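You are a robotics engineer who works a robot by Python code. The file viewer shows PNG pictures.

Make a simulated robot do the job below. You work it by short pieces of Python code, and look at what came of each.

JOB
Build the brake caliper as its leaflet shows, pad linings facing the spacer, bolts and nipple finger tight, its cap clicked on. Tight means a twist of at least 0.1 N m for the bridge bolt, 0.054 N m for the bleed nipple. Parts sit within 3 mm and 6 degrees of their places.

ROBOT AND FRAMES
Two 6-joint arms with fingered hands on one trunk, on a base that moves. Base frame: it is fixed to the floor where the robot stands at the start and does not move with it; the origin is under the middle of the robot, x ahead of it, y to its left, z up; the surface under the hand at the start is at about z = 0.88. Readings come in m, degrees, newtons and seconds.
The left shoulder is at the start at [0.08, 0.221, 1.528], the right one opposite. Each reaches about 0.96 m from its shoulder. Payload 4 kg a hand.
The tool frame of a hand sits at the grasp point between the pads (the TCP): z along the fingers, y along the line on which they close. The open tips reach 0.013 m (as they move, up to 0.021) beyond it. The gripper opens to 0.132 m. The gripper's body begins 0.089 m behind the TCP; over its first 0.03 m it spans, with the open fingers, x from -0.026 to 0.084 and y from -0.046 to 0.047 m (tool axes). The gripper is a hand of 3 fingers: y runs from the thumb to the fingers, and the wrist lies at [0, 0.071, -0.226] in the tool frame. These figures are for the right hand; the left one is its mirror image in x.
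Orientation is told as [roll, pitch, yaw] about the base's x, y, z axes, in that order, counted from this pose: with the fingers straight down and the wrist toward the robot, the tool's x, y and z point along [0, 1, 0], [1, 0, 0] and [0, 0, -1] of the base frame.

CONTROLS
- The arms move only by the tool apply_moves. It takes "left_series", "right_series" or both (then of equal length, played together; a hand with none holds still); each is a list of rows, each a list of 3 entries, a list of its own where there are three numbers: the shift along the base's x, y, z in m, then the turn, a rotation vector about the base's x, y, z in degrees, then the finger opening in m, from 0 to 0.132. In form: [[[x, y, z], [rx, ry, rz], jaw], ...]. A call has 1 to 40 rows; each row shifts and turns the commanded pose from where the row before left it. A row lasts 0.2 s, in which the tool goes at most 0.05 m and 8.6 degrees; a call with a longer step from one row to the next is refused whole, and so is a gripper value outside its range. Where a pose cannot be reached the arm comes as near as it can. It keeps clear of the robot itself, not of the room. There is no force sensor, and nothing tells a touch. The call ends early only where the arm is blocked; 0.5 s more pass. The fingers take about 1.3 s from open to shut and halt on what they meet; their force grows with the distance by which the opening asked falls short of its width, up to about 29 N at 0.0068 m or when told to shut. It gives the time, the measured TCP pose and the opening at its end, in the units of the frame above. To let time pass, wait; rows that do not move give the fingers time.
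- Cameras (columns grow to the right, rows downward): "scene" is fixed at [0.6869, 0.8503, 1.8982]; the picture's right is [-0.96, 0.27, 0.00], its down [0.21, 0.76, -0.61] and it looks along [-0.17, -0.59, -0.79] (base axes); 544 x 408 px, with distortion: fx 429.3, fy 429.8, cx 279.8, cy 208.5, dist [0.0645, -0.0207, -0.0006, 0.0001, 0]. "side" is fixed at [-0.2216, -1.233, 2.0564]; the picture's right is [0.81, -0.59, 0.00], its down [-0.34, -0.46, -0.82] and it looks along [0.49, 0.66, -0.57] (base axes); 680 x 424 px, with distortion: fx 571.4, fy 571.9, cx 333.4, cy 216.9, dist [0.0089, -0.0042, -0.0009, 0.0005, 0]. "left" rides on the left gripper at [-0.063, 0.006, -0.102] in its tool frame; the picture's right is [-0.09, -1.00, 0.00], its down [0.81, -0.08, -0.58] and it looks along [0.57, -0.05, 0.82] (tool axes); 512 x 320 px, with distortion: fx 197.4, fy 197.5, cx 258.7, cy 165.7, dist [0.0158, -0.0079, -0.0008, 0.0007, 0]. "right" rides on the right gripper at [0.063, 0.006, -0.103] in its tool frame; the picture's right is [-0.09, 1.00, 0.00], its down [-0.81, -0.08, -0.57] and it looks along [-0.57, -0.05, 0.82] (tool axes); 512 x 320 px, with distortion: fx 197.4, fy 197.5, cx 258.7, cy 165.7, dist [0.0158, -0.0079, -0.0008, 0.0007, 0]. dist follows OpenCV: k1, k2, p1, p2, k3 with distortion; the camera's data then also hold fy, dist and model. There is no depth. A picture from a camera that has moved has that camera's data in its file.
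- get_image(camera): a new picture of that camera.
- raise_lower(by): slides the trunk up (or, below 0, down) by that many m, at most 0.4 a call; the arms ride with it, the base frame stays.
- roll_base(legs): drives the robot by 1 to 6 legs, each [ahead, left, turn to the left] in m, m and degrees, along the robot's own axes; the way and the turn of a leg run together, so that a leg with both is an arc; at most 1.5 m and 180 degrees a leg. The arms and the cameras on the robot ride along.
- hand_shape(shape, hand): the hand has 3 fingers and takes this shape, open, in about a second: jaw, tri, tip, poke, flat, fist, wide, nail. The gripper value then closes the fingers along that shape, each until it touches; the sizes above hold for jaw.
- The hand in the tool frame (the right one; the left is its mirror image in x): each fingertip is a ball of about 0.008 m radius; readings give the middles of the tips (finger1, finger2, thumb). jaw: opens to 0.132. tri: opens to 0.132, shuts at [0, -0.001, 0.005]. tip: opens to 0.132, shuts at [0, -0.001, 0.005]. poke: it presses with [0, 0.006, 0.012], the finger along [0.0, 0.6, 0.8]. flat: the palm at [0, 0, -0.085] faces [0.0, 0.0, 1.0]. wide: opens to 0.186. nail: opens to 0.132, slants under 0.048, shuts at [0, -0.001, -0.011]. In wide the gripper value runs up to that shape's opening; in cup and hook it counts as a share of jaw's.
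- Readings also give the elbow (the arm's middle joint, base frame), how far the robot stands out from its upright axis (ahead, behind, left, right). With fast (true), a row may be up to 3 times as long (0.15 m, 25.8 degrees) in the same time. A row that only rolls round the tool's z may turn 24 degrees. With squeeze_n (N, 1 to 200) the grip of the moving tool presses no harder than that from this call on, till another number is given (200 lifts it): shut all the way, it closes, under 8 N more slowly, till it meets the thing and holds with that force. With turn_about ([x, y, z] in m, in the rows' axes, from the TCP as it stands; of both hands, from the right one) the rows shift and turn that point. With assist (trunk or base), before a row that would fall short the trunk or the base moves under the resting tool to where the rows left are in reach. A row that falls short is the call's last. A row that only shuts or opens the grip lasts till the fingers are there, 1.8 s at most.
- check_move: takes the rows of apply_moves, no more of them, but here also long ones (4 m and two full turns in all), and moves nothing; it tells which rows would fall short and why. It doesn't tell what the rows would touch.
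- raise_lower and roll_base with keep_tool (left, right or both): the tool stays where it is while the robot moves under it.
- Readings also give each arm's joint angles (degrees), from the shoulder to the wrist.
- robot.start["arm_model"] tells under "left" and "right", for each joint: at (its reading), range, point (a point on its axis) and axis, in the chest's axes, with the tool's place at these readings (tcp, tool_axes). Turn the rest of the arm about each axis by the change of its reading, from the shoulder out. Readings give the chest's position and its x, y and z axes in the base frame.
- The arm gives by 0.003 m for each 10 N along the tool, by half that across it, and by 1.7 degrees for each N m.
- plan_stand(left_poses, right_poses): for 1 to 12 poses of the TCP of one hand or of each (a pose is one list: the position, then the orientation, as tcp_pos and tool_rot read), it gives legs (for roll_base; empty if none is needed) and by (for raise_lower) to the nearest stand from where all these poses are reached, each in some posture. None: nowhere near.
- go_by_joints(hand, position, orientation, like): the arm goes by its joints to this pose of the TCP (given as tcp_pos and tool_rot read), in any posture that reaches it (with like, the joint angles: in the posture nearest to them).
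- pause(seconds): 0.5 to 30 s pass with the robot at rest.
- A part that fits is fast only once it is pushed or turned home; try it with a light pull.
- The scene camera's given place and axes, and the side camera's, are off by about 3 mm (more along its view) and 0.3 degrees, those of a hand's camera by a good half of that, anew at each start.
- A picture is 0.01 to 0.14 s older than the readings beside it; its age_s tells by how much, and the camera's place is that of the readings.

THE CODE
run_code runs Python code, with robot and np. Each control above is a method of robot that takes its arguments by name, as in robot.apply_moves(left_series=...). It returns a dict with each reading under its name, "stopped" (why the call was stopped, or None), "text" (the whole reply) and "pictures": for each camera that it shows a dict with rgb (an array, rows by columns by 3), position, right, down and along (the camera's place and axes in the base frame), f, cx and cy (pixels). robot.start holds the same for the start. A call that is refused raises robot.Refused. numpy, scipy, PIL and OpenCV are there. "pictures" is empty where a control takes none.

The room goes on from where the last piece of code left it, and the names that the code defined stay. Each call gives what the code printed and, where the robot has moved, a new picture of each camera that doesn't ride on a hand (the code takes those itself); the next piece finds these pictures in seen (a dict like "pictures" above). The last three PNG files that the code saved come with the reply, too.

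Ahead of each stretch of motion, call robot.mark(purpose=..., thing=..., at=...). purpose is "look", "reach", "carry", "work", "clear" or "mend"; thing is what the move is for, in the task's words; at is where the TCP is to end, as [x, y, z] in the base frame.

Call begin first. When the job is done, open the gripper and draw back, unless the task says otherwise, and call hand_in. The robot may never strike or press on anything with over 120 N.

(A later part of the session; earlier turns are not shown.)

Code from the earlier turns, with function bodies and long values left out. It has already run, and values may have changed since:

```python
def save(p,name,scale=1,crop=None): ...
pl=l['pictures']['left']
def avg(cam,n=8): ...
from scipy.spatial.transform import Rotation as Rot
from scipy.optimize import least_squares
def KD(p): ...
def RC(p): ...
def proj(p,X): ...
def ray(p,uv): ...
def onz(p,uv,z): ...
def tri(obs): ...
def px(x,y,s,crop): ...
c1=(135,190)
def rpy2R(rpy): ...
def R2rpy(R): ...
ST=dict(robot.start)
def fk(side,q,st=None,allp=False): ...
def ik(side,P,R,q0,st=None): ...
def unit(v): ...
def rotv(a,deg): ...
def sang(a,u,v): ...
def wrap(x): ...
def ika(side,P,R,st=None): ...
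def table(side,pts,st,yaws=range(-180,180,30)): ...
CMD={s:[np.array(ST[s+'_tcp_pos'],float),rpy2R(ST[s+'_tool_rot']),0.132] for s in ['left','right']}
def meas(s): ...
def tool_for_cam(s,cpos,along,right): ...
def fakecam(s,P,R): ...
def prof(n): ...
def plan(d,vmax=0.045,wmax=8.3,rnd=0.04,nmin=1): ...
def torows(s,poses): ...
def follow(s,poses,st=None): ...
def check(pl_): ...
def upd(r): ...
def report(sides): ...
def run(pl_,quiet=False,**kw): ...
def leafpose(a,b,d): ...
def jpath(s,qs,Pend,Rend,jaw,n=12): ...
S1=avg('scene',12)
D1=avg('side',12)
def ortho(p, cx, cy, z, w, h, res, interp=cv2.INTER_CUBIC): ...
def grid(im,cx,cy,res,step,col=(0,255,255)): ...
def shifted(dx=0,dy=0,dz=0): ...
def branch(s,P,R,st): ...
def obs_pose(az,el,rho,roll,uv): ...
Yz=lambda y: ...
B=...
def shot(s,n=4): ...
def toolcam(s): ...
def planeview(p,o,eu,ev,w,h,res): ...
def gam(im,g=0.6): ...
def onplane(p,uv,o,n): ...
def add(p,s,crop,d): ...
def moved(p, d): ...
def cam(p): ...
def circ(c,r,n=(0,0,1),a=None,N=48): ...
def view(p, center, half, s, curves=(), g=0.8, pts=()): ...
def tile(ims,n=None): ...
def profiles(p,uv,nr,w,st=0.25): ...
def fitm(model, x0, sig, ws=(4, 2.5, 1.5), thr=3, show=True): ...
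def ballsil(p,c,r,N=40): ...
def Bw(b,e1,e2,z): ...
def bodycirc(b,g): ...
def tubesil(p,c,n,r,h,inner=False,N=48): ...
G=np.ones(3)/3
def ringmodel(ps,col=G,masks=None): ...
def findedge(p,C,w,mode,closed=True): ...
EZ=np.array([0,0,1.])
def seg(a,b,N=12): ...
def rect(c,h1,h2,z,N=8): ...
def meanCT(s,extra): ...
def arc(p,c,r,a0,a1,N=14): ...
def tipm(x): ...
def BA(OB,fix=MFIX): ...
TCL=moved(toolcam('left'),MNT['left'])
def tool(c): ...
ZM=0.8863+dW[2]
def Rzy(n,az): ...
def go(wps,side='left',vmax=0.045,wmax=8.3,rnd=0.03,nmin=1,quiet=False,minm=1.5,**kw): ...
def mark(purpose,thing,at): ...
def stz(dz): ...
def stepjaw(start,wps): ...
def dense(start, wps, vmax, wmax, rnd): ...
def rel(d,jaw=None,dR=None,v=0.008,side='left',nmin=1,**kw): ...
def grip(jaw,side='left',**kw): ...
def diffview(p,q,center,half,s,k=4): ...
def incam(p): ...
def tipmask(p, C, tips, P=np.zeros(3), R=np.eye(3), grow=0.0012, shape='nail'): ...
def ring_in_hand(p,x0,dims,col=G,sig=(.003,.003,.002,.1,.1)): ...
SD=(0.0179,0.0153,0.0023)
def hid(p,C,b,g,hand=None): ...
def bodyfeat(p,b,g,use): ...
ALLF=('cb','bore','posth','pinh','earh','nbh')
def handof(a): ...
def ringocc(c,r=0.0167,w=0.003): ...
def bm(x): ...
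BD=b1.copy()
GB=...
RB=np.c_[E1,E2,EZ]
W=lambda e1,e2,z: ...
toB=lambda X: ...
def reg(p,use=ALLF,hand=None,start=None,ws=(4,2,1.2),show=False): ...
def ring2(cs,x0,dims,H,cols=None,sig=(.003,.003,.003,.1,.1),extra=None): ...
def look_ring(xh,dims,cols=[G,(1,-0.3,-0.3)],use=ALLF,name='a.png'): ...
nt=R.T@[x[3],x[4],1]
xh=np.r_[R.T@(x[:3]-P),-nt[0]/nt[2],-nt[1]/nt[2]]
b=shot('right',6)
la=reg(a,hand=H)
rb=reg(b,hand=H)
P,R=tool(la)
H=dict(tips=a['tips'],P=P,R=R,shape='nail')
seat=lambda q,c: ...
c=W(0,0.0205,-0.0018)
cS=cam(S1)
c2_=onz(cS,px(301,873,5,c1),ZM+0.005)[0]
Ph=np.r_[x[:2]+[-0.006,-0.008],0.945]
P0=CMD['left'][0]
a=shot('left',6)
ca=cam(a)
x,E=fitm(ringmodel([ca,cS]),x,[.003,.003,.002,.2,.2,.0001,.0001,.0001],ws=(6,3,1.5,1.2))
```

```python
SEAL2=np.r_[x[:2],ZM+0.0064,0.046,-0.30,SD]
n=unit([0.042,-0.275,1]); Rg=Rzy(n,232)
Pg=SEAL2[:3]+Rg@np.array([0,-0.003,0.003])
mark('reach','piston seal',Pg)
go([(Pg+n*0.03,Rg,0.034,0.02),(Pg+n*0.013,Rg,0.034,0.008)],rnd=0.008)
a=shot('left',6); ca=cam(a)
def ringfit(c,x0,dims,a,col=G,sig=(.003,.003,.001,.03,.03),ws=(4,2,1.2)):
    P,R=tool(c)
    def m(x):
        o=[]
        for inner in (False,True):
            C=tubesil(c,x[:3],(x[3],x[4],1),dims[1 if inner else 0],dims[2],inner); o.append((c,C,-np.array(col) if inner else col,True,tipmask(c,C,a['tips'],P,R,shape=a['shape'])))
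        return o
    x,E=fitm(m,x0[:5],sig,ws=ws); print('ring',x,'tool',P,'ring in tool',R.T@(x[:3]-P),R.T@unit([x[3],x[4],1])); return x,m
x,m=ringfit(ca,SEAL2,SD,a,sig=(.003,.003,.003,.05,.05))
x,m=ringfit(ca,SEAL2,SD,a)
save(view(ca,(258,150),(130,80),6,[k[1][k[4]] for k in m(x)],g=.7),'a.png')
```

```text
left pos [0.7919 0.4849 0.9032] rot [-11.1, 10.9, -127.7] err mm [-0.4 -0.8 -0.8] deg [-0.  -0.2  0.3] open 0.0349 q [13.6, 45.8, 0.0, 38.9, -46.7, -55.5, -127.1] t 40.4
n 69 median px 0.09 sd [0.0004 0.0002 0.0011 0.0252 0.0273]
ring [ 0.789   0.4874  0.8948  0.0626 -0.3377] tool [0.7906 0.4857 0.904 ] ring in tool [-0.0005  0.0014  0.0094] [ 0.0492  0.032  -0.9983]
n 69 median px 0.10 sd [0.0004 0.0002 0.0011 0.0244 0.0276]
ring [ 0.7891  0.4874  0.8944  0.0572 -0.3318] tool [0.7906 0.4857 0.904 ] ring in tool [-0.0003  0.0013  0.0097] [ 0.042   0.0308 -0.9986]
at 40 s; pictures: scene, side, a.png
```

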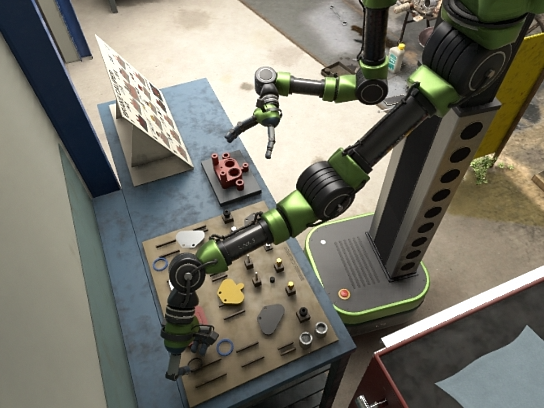

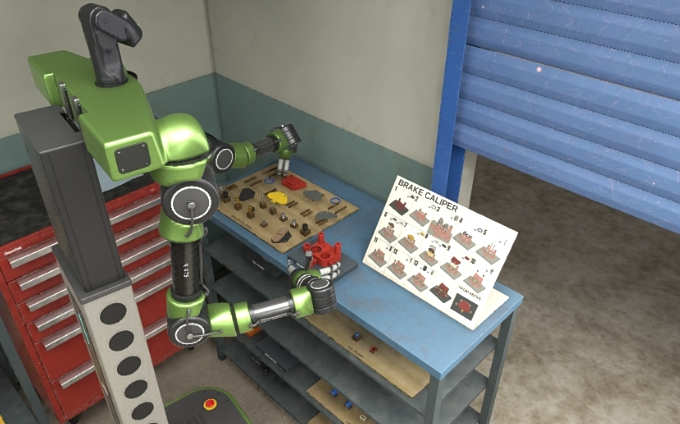

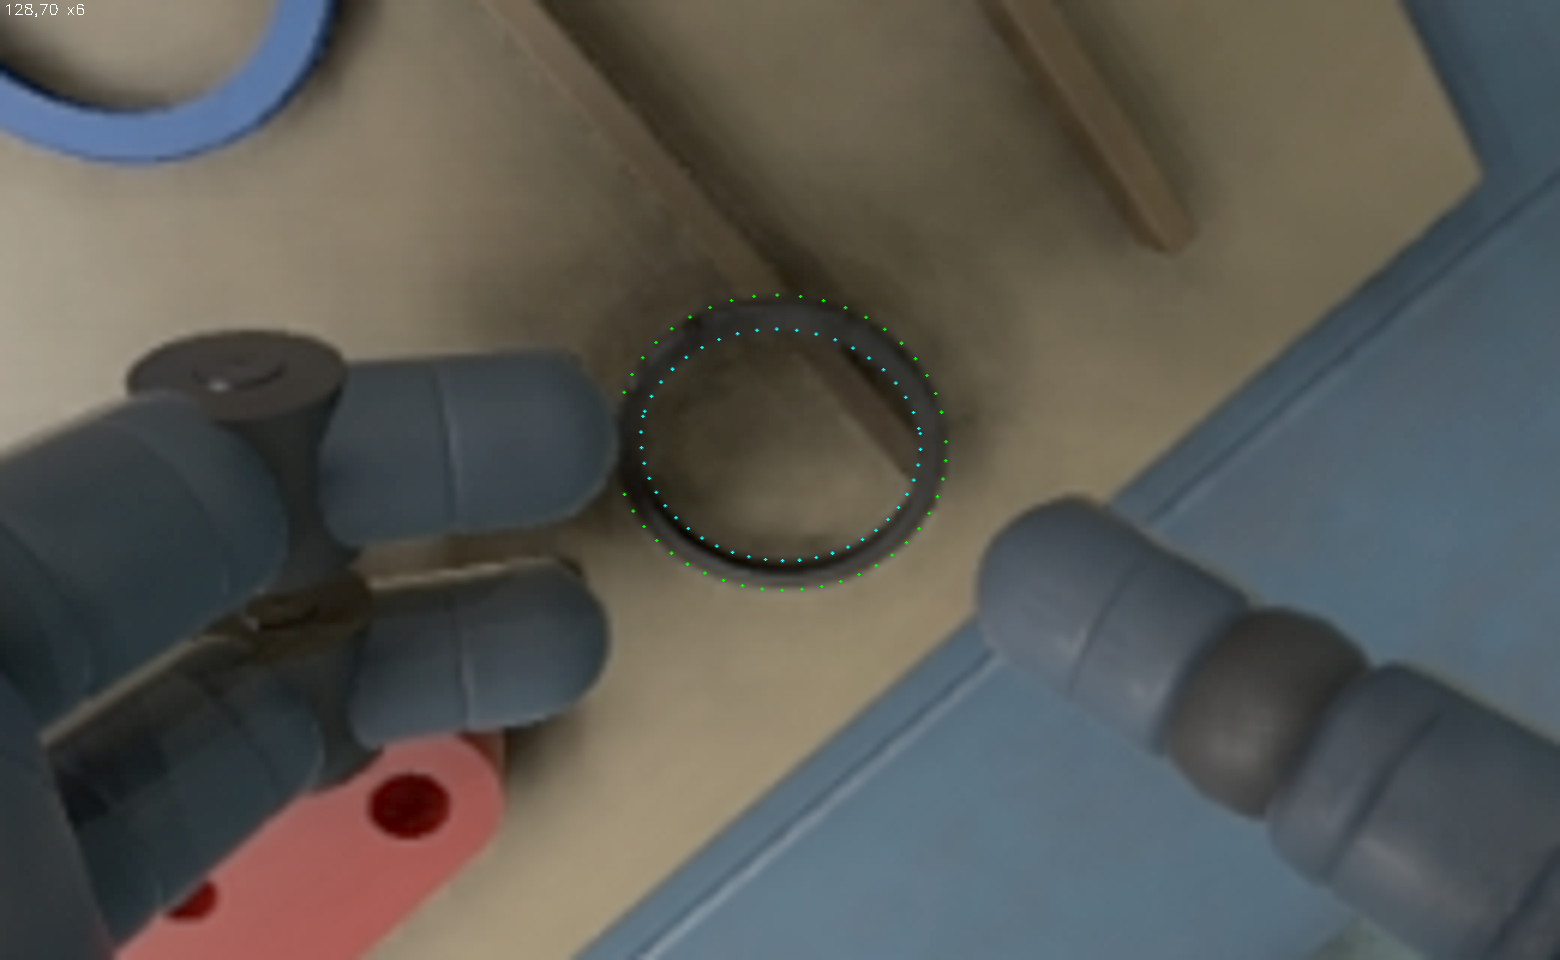

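```python
P,R=tool(ca)
rel(R@np.array([-0.0003,-0.0012,0.0125]),dR=np.array([1.0,0.15,0]),v=0.005)
a0=shot('left'); x,m=ringfit(cam(a0),x,SD,a0); print(a0['tips'])
grip(0.0,squeeze_n=5)
a1=shot('left')
mark('carry','piston seal',W(0,-0.0205,0.0))
rel([0,-0.003,0.02],v=0.008)
a2=shot('left'); print(a2['tips'])
xh,m=ring_in_hand(a2,[0,0.001,-0.0026,0,0],SD); print(xh)
save(tile([view(cam(c),(258,160),(100,50),5,g=.7) for c in (a0,a1,a2)],1),'a.png')
```

```text
left pos [0.7906 0.4891 0.8925] rot [-11.8, 11.4, -128.1] err mm [-1.7 -1.   0.3] deg [-0.2 -0.1  0. ] open 0.0348 q [13.7, 47.9, 0.0, 33.0, -49.5, -52.8, -123.7] t 41.6
n 56 median px 0.15 sd [0.0007 0.0002 0.0014 0.0329 0.0417]
ring [ 0.7885  0.4869  0.8968 -0.0564 -0.2836] tool [0.7928 0.489  0.8938] ring in tool [-0.0028  0.0037 -0.0032] [-0.08    0.0546 -0.9953]
[[-0.0116, 0.0251, -0.011], [0.0122, 0.0239, -0.0114], [0.0, -0.0273, -0.0115]]
opening 0.0 [[-0.0119, 0.0035, -0.0106], [0.0119, 0.0031, -0.0111], [-0.0004, -0.0084, -0.0131]] [0.7914, 0.4875, 0.8904] t 44.7
left pos [0.7931 0.4861 0.9125] rot [-12.0, 11.5, -128.0] err mm [ 0.8 -1.   0.3] deg [0.  0.  0.1] open 0.0 q [13.4, 45.8, 0.0, 40.4, -47.1, -56.5, -128.2] t 46.1
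[[-0.0119, 0.0035, -0.0106], [0.0119, 0.0031, -0.0111], [-0.0004, -0.0084, -0.0131]]
n 2 median px 0.08 sd [0.0026 0.0024 0.0041 0.2053 0.1999]
[-0.0015  0.0032 -0.0023 -0.0165  0.0013]
at 46 s; pictures: scene, side, a.png
```

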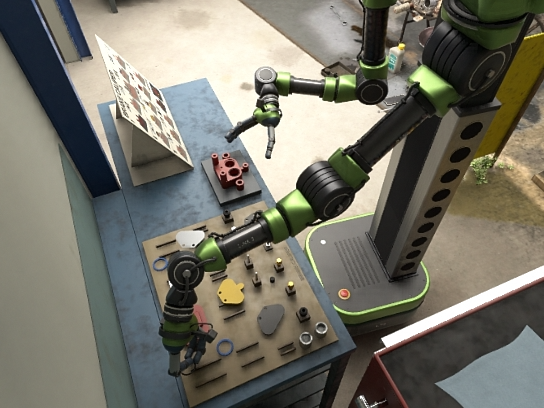

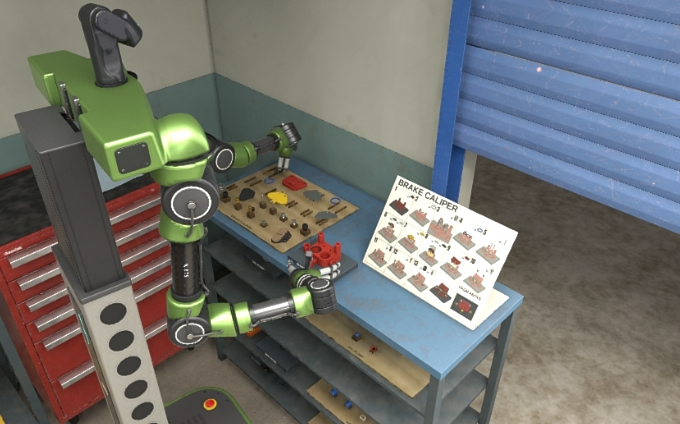

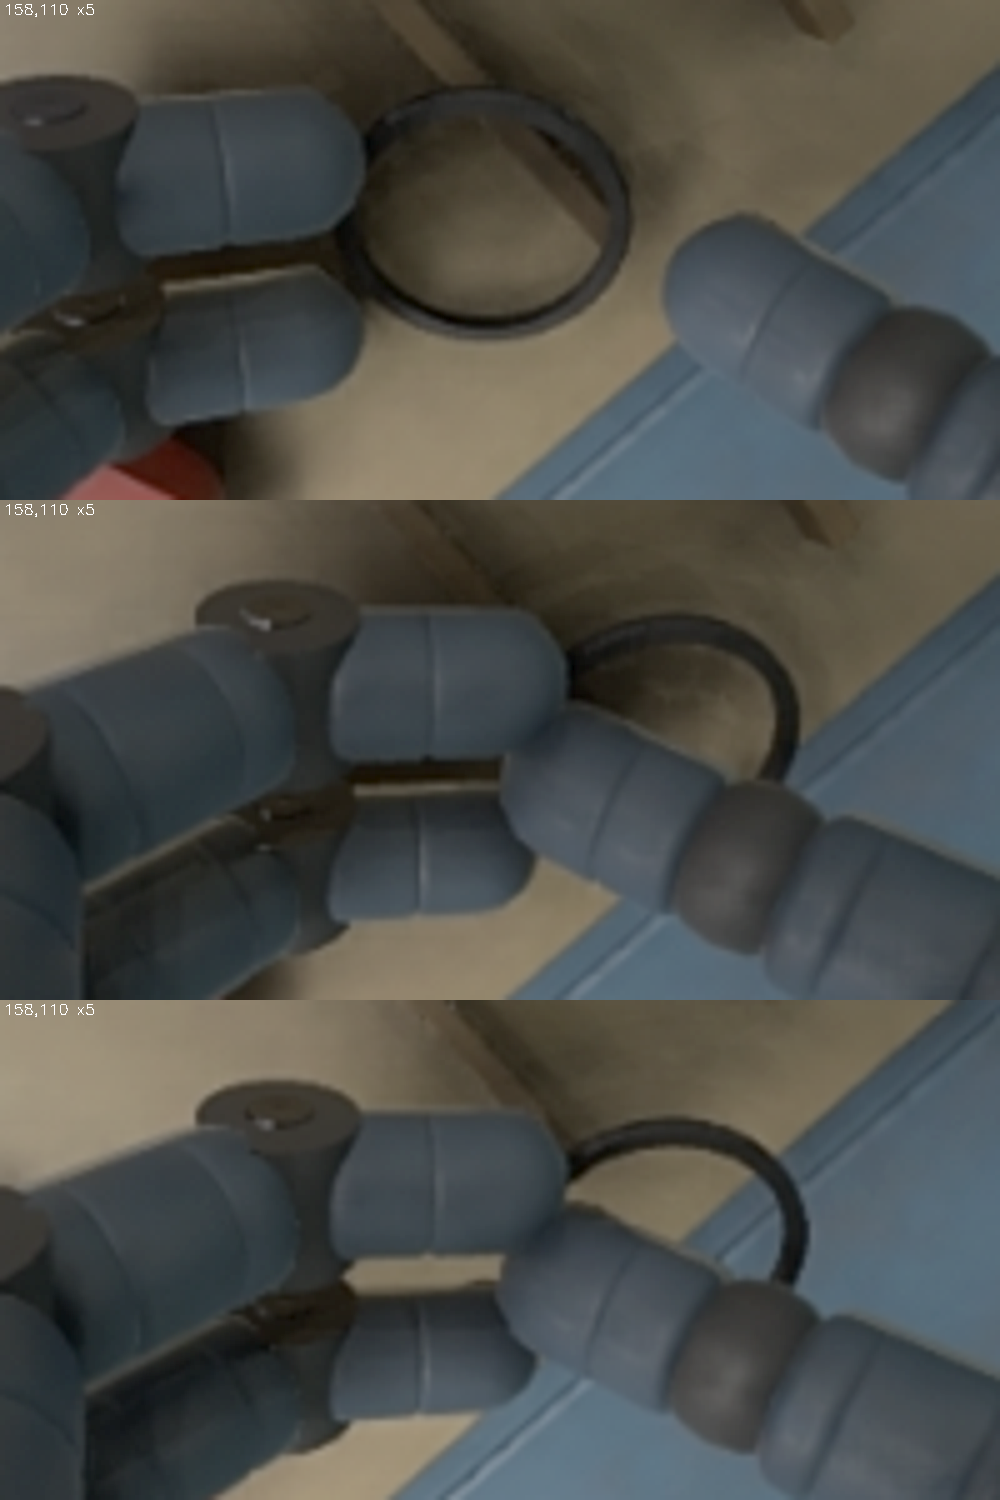

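```python
a2=shot('left',10)
for p in (a1,a2):
  for x0 in ([0,-0.02,-0.002,0,0],[0,-0.02,0.001,0,-0.2]):
    xh,m=ring_in_hand(p,x0,SD,sig=(.004,.004,.004,.3,.3)); print(xh)
S2=avg('scene',8); S2['side']='scene'; cs=dict(cS,rgb=S2['rgb']); D2=avg('side',8); cd=dict(cam(D1),rgb=D2['rgb'])
P,R=tool(cam(a2)); C=circ(P+R@xh[:3],0.0166,R@[xh[3],xh[4],-1])
save(tile([view(incam(a2),(285,160),(55,45),8,[k[1][k[4]] for k in m(xh)],g=.6),view(cs,P,22,16,[C])]),'a.png')
```

```text
n 38 median px 0.10 sd [0.002  0.0014 0.0045 0.0604 0.0562]
[ 0.0017 -0.0183 -0.0008  0.0251 -0.1065]
n 38 median px 0.10 sd [0.002  0.0013 0.0042 0.056  0.054 ]
[ 0.0022 -0.0187  0.0003  0.026  -0.0949]
n 37 median px 0.12 sd [0.002  0.0014 0.0044 0.0792 0.06  ]
[ 0.002  -0.0187 -0.0014  0.0236 -0.0036]
n 38 median px 0.09 sd [0.0019 0.0014 0.0044 0.0739 0.0617]
[ 0.0024 -0.019  -0.0006  0.0202  0.0034]
at 46 s; pictures: a.png
```

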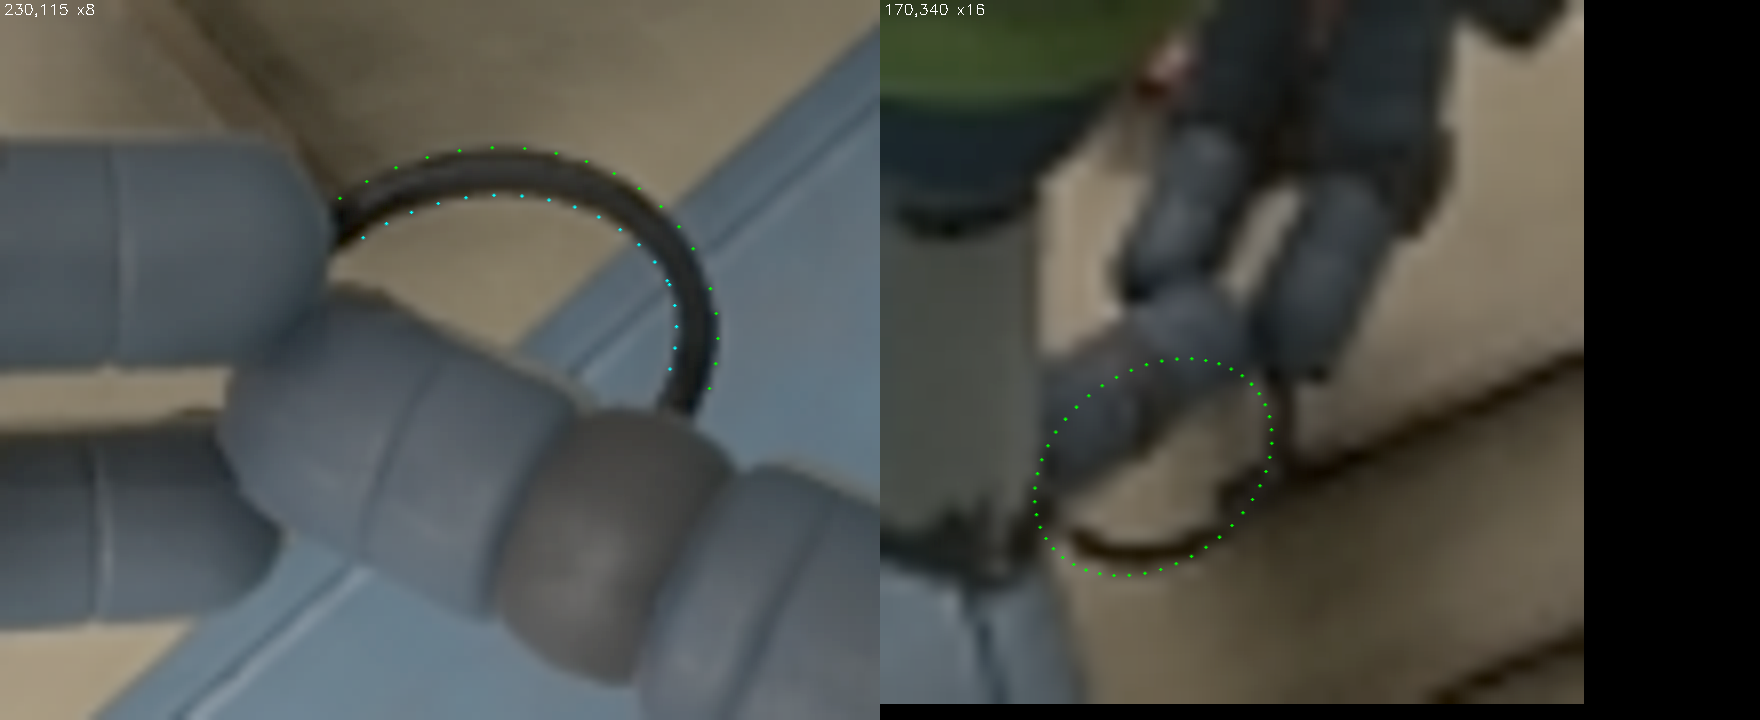

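```python
xh=np.array([0.0018,-0.0187,-0.002,0.02,0.0])
Rp=Yz(-184); Pp=W(0,-0.0205,0.012)-Rp@xh[:3]+[0.0008,0.0009,0]
P0=CMD['left'][0]
go([(P0+[-0.012,-0.03,0.04],Rzy([0.02,-0.12,1],230),0,0.02),(np.array([0.68,0.2,0.99]),Yz(-150),0,0.04),(Pp+[0.005,0.02,0.048],Rp,0,0.04),(Pp,Rp,0,0.015)],rnd=0.035)
USE=('posth','pinh','earh','nbh')
x,xh2,la,rb=look_ring(xh,SD,use=USE+('cb2','bore2'))
print(xh2)
```

```text
left pos [ 0.573  -0.0809  0.9403] rot [0.3, 0.0, 176.2] err mm [-0.2 -1.   0.7] deg [-0.3  0.   0.2] open 0.0 q [-39.3, 15.8, 0.0, 98.3, -22.1, -80.4, -147.4] t 51.6
predicted [ -1.2991 -19.5073  12.3823] [ 0.0025 -0.0161] tool [-19.2022 -13.7936  10.442 ]
n 32 median px 0.26 sd [0.0004 0.0005 0.0005 0.0385 0.0526]
both [ -1.4162 -19.1918  12.6768] [-0.0383 -0.1375] in tool [ 0.0015 -0.0185 -0.0023]
[ 0.0015 -0.0185 -0.0023  0.1439  0.0326]
at 52 s; pictures: scene, side, a.png
```

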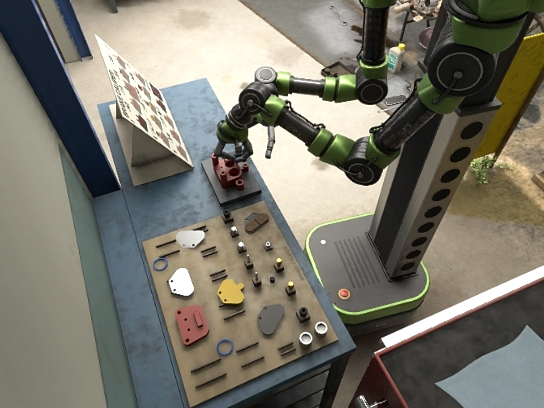

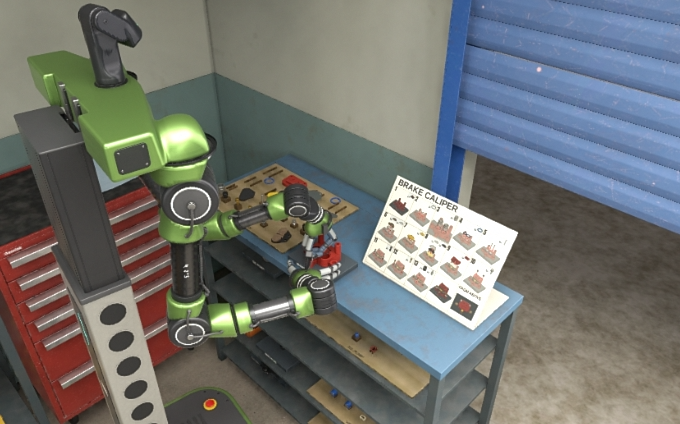

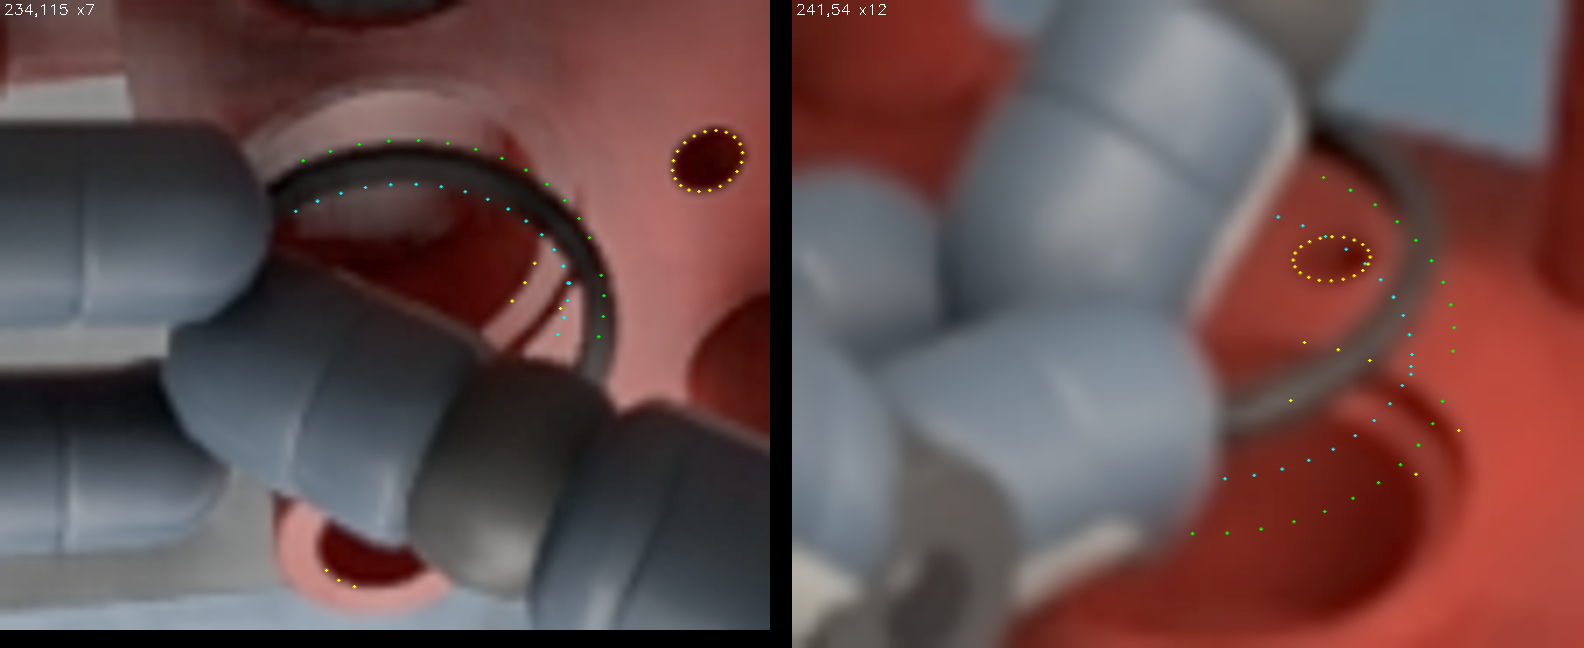

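```python
def fitcurve(obs,f,x0,sig):
    # obs: [(camera, pixels)], f(x) -> dense 3-D curve
    def res(z):
        C=f(x0+z*sig); o=[]
        for q,uv in obs:
            U=proj(q,C); o.append(np.min(np.linalg.norm(U[None]-np.array(uv)[:,None],axis=2),axis=1)/0.4)
        return np.concatenate(o+[z])
    x0=np.array(x0,float); sig=np.array(sig,float); s=least_squares(res,np.zeros(len(x0)),diff_step=None,x_scale=1,jac='3-point'); print('rms px',np.sqrt(np.mean(s.fun[:-len(x0)]**2))*.4); return x0+s.x*sig
uL=[px(u,v,7,(234,115)) for u,v in [(290,190),(350,167),(420,162),(500,180),(560,225),(595,290),(598,360)]]
uR=[px(u-792,v,12,(241,54)) for u,v in [(1320,125),(1380,155),(1420,210),(1412,280),(1370,345),(1300,395),(1235,420)]]
xi=fitcurve([(la,uL),(rb,uR)],lambda x:circ(x[:3],0.0166,(x[3],x[4],1),N=2000),np.r_[x[:2],x[2]+0.005,-0.3,0],[.005,.005,.005,.3,.3]); print(toB(xi[:3])*1e3,xi[3:])
P,R=tool(la); H=dict(tips=la['tips'],P=P,R=R,shape='nail')
x,m=ring2([la,rb],xi,SD,H,cols=[G,(1,-0.3,-0.3)]); print('both',toB(x[:3])*1e3,x[3:],'in tool',R.T@(x[:3]-P),R.T@unit([x[3],x[4],1])); M=m(x)
save(tile([view(la,x[:3],(55,45),7,[k[1][k[4]] for k in M[:2]]),view(rb,x[:3],(33,27),12,[k[1][k[4]] for k in M[2:]])]),'a.png')
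```

```text
rms px 0.1388949330768801
[ -1.5215 -17.9953  17.6905] [-0.1187  0.0176]
n 62 median px 0.15 sd [0.0002 0.0002 0.0003 0.0211 0.027 ]
both [ -1.6276 -17.7982  17.8601] [-0.0993 -0.001 ] in tool [ 0.0002 -0.018  -0.0075] [ 0.0117  0.1021 -0.9947]
at 52 s; pictures: a.png
```

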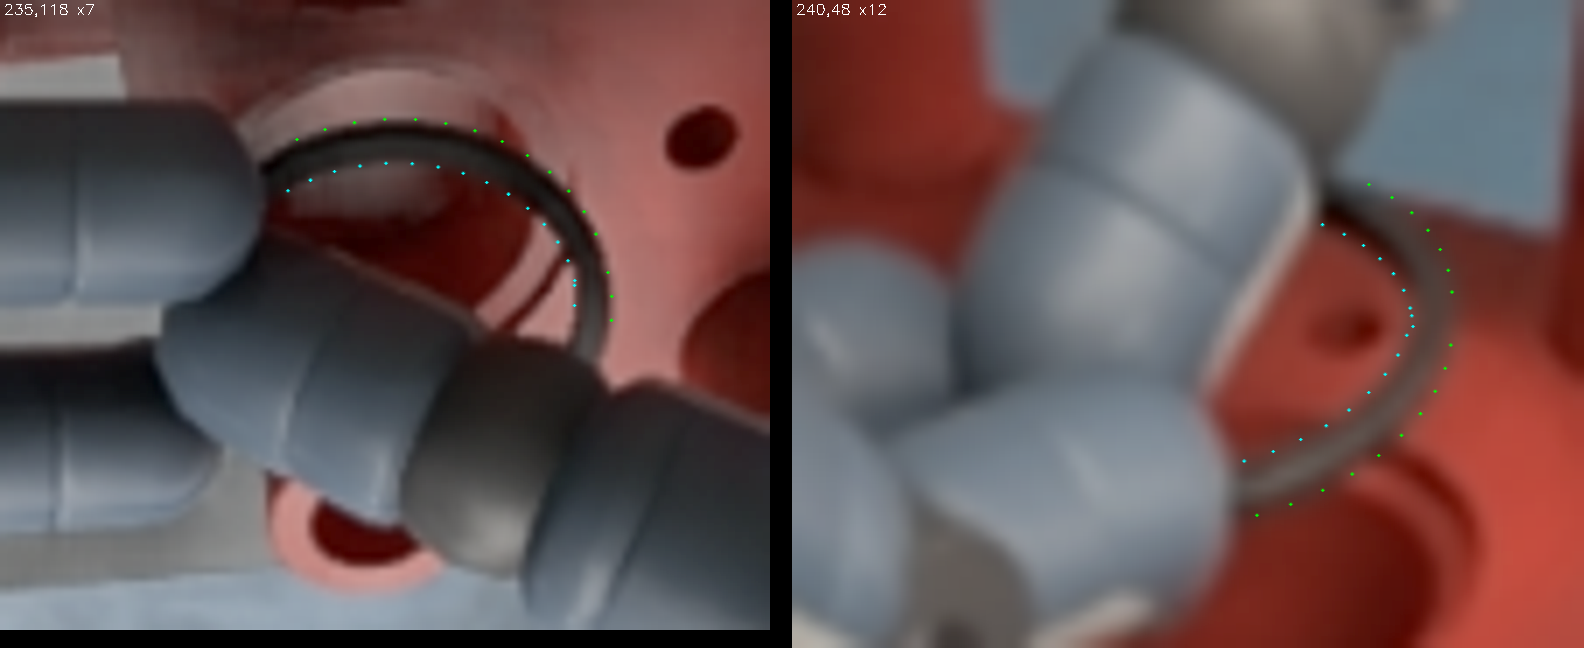

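```python
def align(n_from,n_to): return Rot.align_vectors([unit(n_to)],[unit(n_from)])[0].as_matrix()
def place_cmd(Pt,Rt,c,dR,ctar):
    # tool now at (Pt,Rt) as seen, part at c: command that turns the part by dR and brings it to ctar
    Pn=ctar+dR@(Pt-c); return CMD['left'][0]+(Pn-Pt),dR@CMD['left'][1]
def inhand(x,P,R):
    nt=R.T@[x[3],x[4],1]; return np.r_[R.T@(x[:3]-P),-nt[0]/nt[2],-nt[1]/nt[2]]
xh=inhand(x,P,R)
ut=unit(np.r_[-R[:2,1],0]); ntar=unit(EZ+ut*np.tan(np.radians(7)))
Pn,Rn=place_cmd(P,R,x[:3],align([x[3],x[4],1],ntar),W(0.0002,-0.0205,0.0018+0.0032)); print(Pn,R2rpy(Rn))
go([(Pn,Rn,0,0.005)],wmax=5)
x,xh2,la,rb=look_ring(xh,SD,use=USE); print(xh,xh2)
```

```text
[ 0.5742 -0.0823  0.9309] [  0.4745 -12.6535 176.0014]
left pos [ 0.5715 -0.0814  0.938 ] rot [1.2, -10.6, 176.5] err mm [-2.7  0.9  7.1] deg [-0.8 -2.   0.6] open 0.0 q [-36.1, 21.5, 0.0, 91.1, -14.7, -86.9, -149.4] t 52.8
predicted [ -0.4366 -18.5399  13.6246] [ 0.0842 -0.0003] tool [-19.0886 -14.5597   9.6004]
n 67 median px 0.21 sd [0.0002 0.0003 0.0003 0.0264 0.0298]
both [ -1.0162 -18.2345  14.7036] [ 0.0219 -0.003 ] in tool [ 0.0001 -0.0172 -0.0084]
[ 0.0002 -0.018  -0.0075  0.0118  0.1026] [ 0.0001 -0.0172 -0.0084  0.0182  0.1656]
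at 53 s; pictures: scene, side, a.png
```

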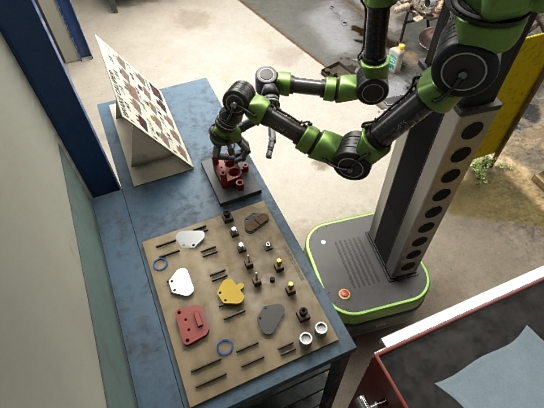

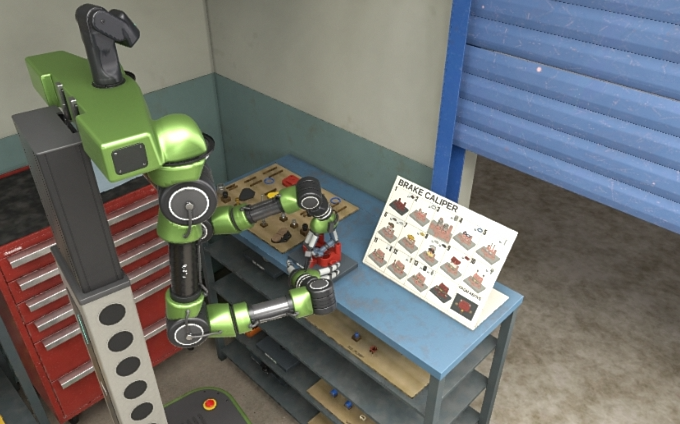

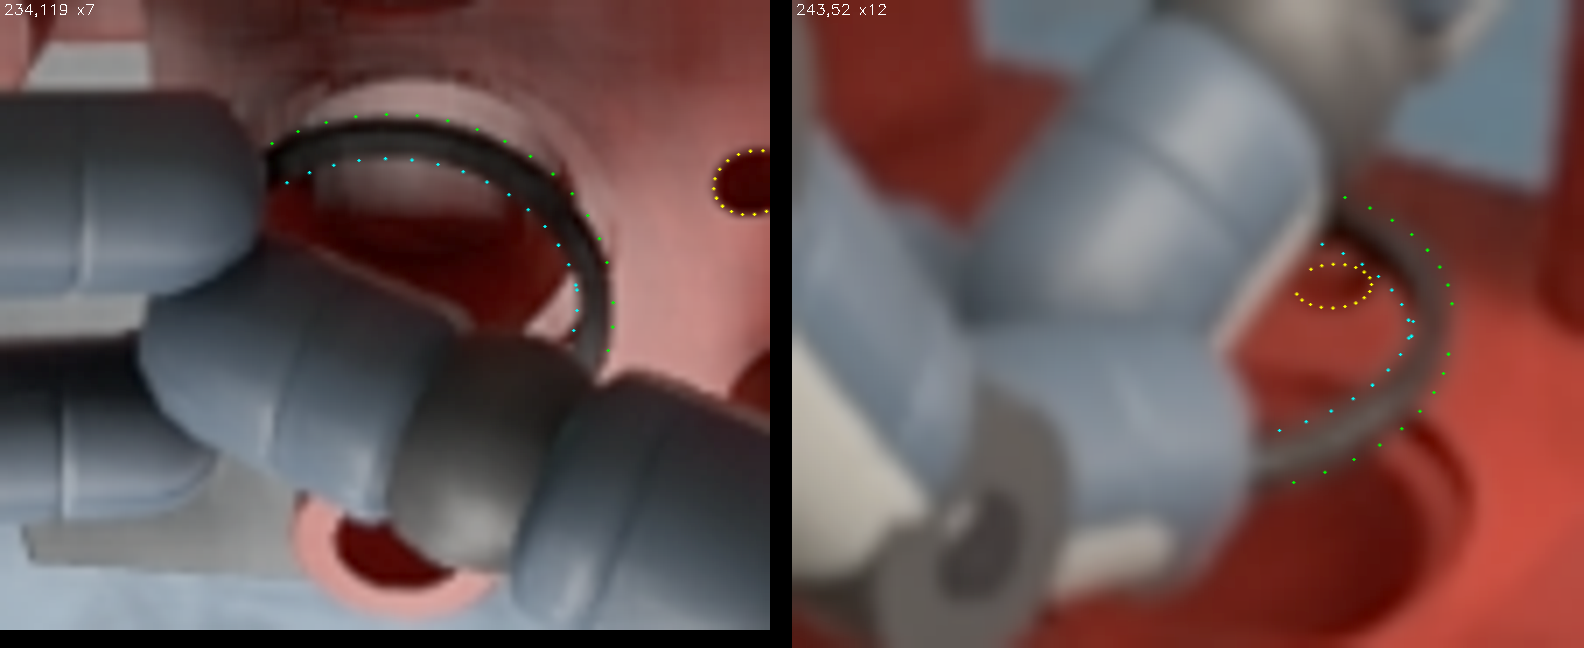

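```python
print(ST['left_fingertips'],la['corr']*1e3,rb['corr']*1e3)
cv=[circ(c,r,N=24) for c,r,k in bodycirc(BD,GB) if k in('post','posth','earh','nbh')]
save(view(la,(300,190),(200,128),4,cv,g=.6),'a.png'); save(view(rb,(258,80),(100,78),7,cv),'b.png')
```

```text
[[-0.0121, 0.0039, -0.0108], [0.0119, 0.0031, -0.0111], [-0.0001, -0.0053, -0.0145]] [-2.4965  0.0594  0.2975  1.9765 -1.9919 -2.5991] [-1.0282  0.1132 -0.8274  5.3097 -1.0878 -0.6701]
at 53 s; pictures: a.png, b.png
```

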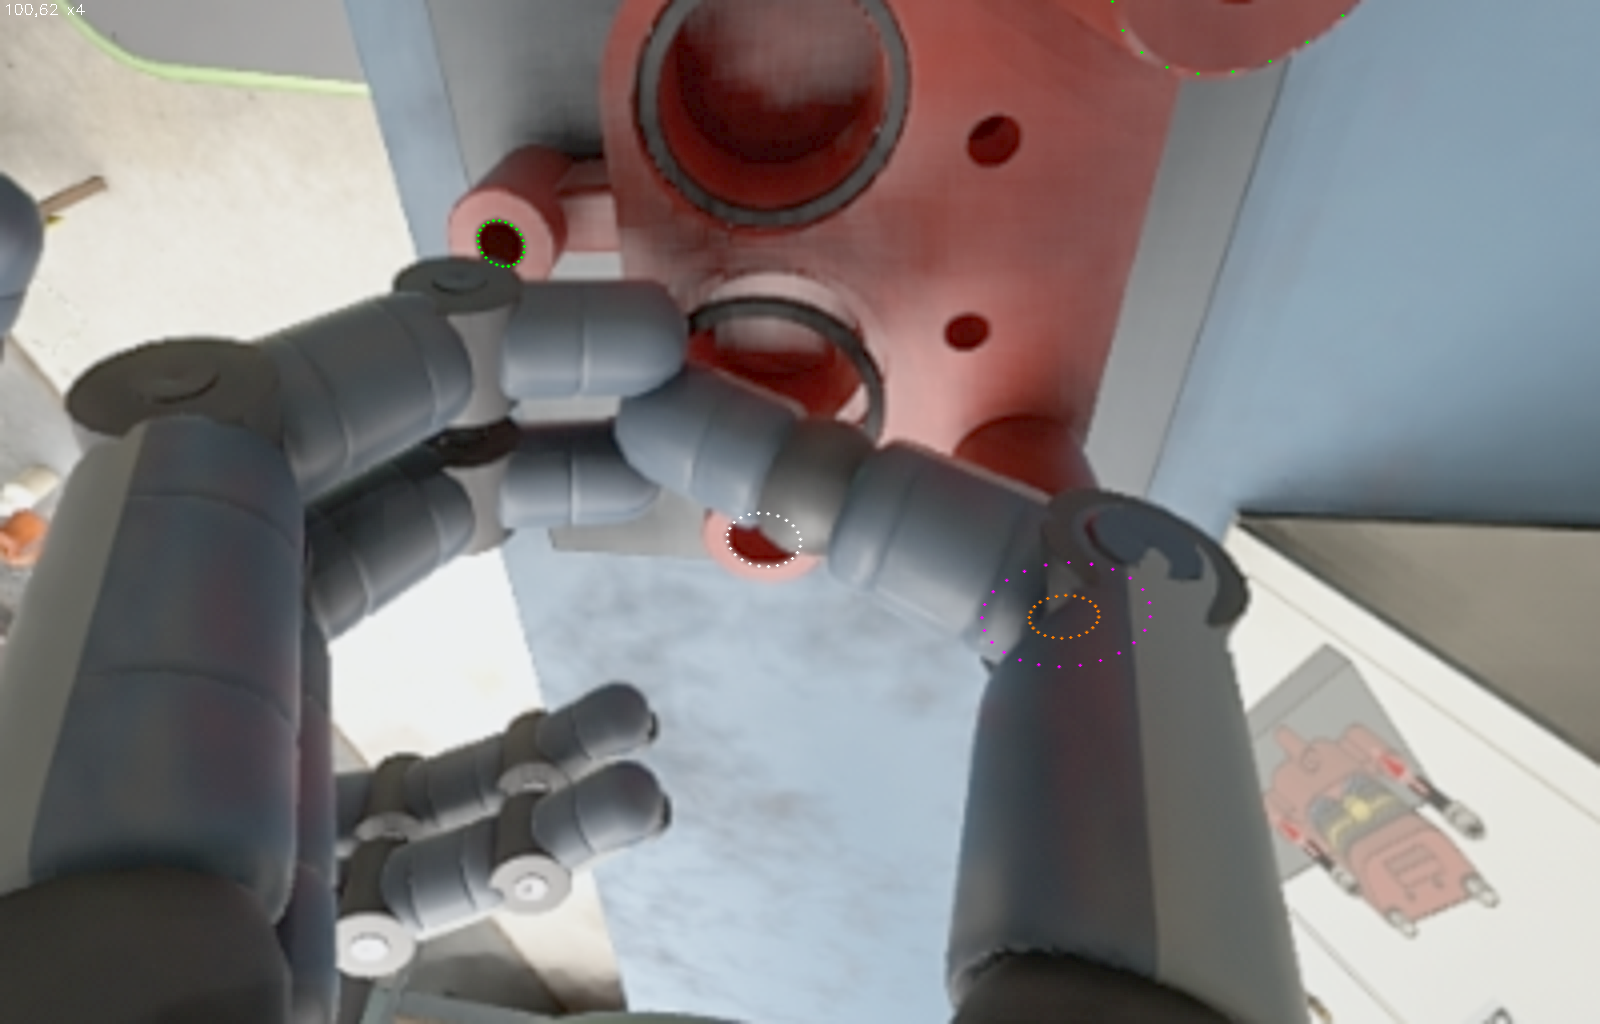

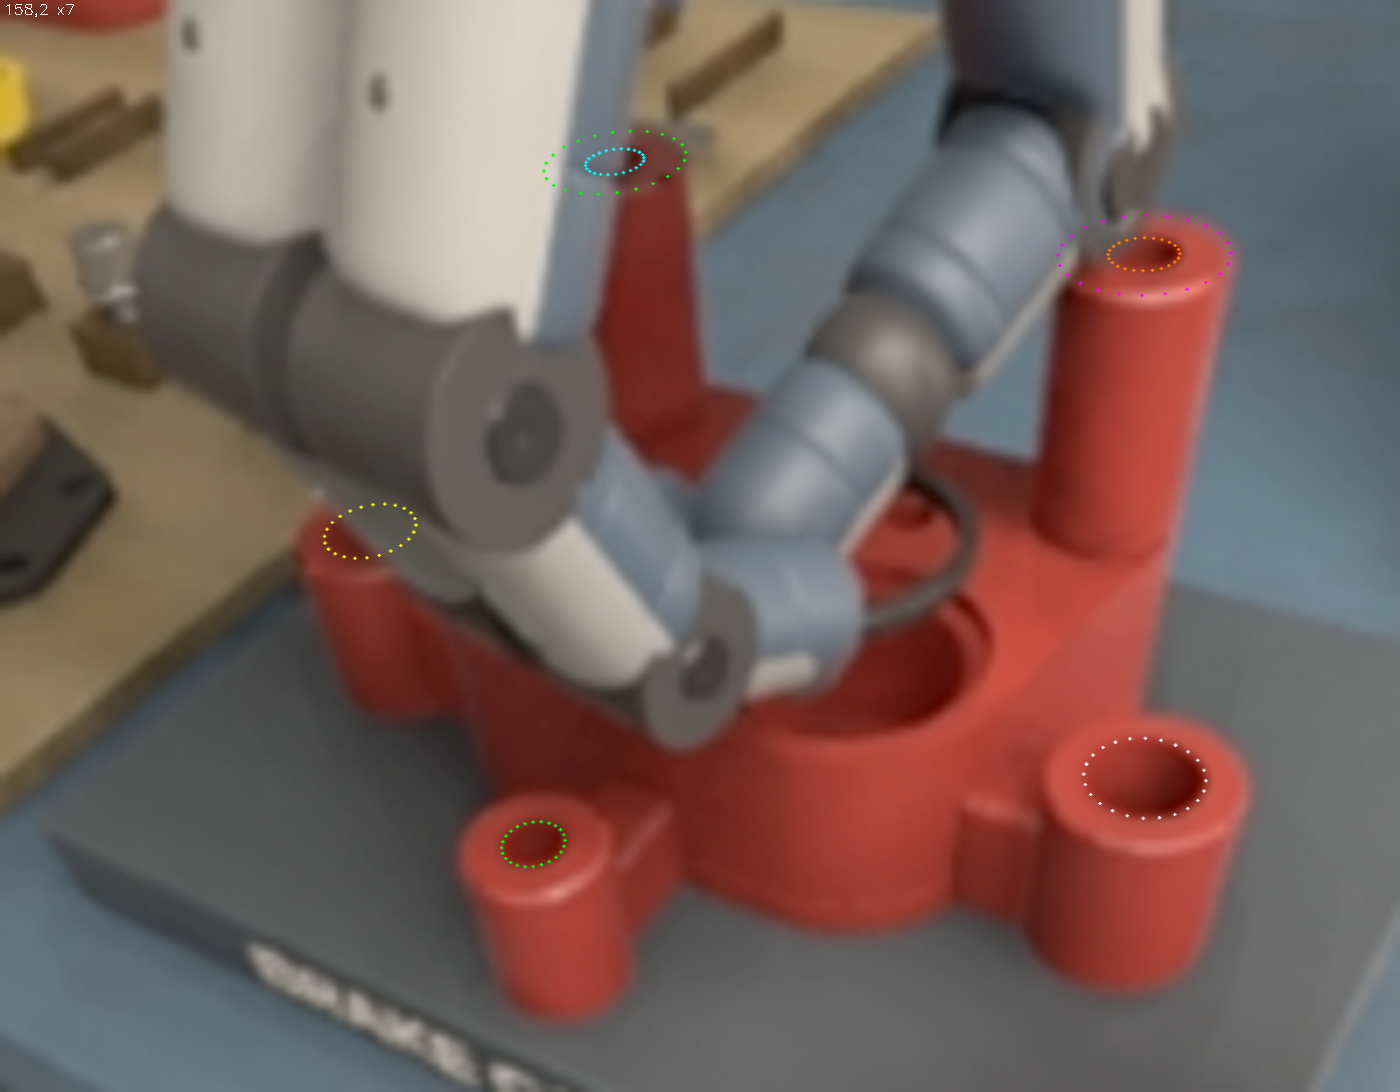

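```python
tcx=incam(la)
for nm,uv,xx in [('f1 dist disc',(457,283),-.022),('f1 mid disc',(180,384),-.026),('th dist',(815,485),0),('th mid disc',(1150,545),-.014)]:
    print(nm,onplane(tcx,px(*uv,4,(100,62)),[xx,0,0],np.array([1.,0,0])))
tcx=incam(a0)
tcj=dict(TCL,rgb=pl['rgb'])
for nm,uv,xx in [('jaw f1 dist',(229,250),-.022),('jaw f1 mid',(186,330),-.026),('jaw th dist',(762,345),0),('jaw th mid',(818,415),-.014)]:
    print(nm,onplane(tcj,px(*uv,2,(0,0)),[xx,0,0],np.array([1.,0,0])))
```

```text
f1 dist disc [[-0.022   0.0233 -0.0205]]
f1 mid disc [[-0.026   0.0395 -0.0503]]
th dist [[ 0.     -0.0226 -0.0253]]
th mid disc [[-0.014  -0.048  -0.0479]]
jaw f1 dist [[-0.022   0.0666 -0.0214]]
jaw f1 mid [[-0.026   0.0516 -0.0559]]
jaw th dist [[ 0.     -0.0716 -0.0102]]
jaw th mid [[-0.014  -0.0538 -0.0523]]
at 53 s; pictures: none, as the robot has not moved
```

```python
CH={'nail':(0.0445,np.array([[[0.0035,-0.0108],[0.0233,-0.0205],[0.0395,-0.0503],[0.022,-0.09]],[[-0.0084,-0.013],[-0.025,-0.024],[-0.049,-0.047],[-0.024,-0.09]]]),
                   np.array([[[0.0306,-0.0107],[0.0474,-0.0251],[0.0544,-0.0576],[0.022,-0.09]],[[-0.0313,-0.011],[-0.043,-0.0276],[-0.057,-0.0567],[-0.024,-0.09]]])),
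    'jaw':(0.132,np.array([[[0.008,0.005],[0.017,-0.016],[0.036,-0.048],[0.022,-0.09]],[[-0.009,0.004],[-0.018,-0.015],[-0.04,-0.047],[-0.024,-0.09]]]),
                 np.array([[[0.074,0.005],[0.067,-0.02],[0.052,-0.056],[0.022,-0.09]],[[-0.075,0.004],[-0.071,-0.012],[-0.054,-0.052],[-0.024,-0.09]]]))}
def spheres(shape,op,xs=(-0.012,0.012,0)):
    m,a,b=CH[shape]; c=a+(b-a)*min(op/m,1.1); S=[]
    for i,xx in enumerate(xs):
        ch=c[0 if i<2 else 1]; rr=[0.008,0.0098,0.012,0.013] if i<2 else [0.009,0.0102,0.0125,0.014]
        for k in range(3):
            for u in np.linspace(0,1,7)[:-1]: S.append([xx,*(ch[k]+(ch[k+1]-ch[k])*u),rr[k]+(rr[k+1]-rr[k])*u])
        for dx in (-0.006,0.006): S.append([xx+dx,*ch[2],0.0115])
    return np.array(S)
def clear(P,R,shape,op,obs):
    S=spheres(shape,op); X=P+S[:,:3]@R.T; out={}
    for k,(c,r) in obs.items():
        dr=np.maximum(np.linalg.norm(X[:,:2]-c[:2],axis=1)-r,0); dz=np.maximum(X[:,2]-c[2],0)
        out[k]=round(float((np.hypot(dr,dz)-S[:,3]).min()*1000),1)
    return out
OBS={'post1':(W(0.039,0.038,0.033),0.0098),'post2':(W(0.039,-0.038,0.033),0.0098)}
P,R=tool(la); print('now',clear(P,R,'nail',0,OBS))
Rp=rotv(EZ,23)@CMD['left'][1]; xh=np.array([0.0002,-0.018,-0.0075,0.0118,0.1026])
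Pp=W(0.0002,-0.0205,0.0018)-Rp@xh[:3]; print(clear(Pp,Rp,'nail',0,OBS),clear(Pp,Rp,'nail',0.02,OBS),R2rpy(Rp))
off=np.array([0.0009,0.0005,-0.0008])   # command minus seen pose, from the free poses before
mark('mend','piston seal',Pp)
go([(CMD['left'][0]+[0,0,0.012],CMD['left'][1],0,0.01),(Pp+off+[0,0,0.014],Rp,0,0.01),(Pp+off+[0,0,0.005],Rp,0,0.005)],rnd=0.005)
x,xh2,la,rb=look_ring(xh,SD,use=USE); print(xh,xh2,la['corr']*1e3,rb['corr']*1e3)
```

```text
now {'post1': 38.1, 'post2': -0.3}
{'post1': 23.7, 'post2': -2.0} {'post1': 23.1, 'post2': 0.1} [   0.4745  -12.6535 -160.9986]
left pos [ 0.5732 -0.0898  0.934 ] rot [0.5, -12.7, -160.7] err mm [-0.6 -0.3  1.8] deg [-0.   0.   0.3] open 0.0 q [-37.3, 23.7, 0.0, 87.0, -22.3, -94.1, -128.1] t 54.6
predicted [ -0.5343 -19.5338   7.0038] [0.114 0.037] tool [-19.419  -23.0468   3.6401]
n 46 median px 0.21 sd [0.0002 0.0003 0.0006 0.0387 0.0372]
both [ -1.046  -19.616    7.4303] [ 0.0514 -0.0123] in tool [ 0.0002 -0.0174 -0.0078]
[ 0.0002 -0.018  -0.0075  0.0118  0.1026] [ 0.0002 -0.0174 -0.0078  0.038   0.179 ] [-0.5752 -1.3097 -1.5169 -1.4386 -0.0896 -1.5047] [ 0.1903  0.3804 -1.3321  0.3387  0.582  -0.3073]
at 55 s; pictures: scene, side, a.png
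```

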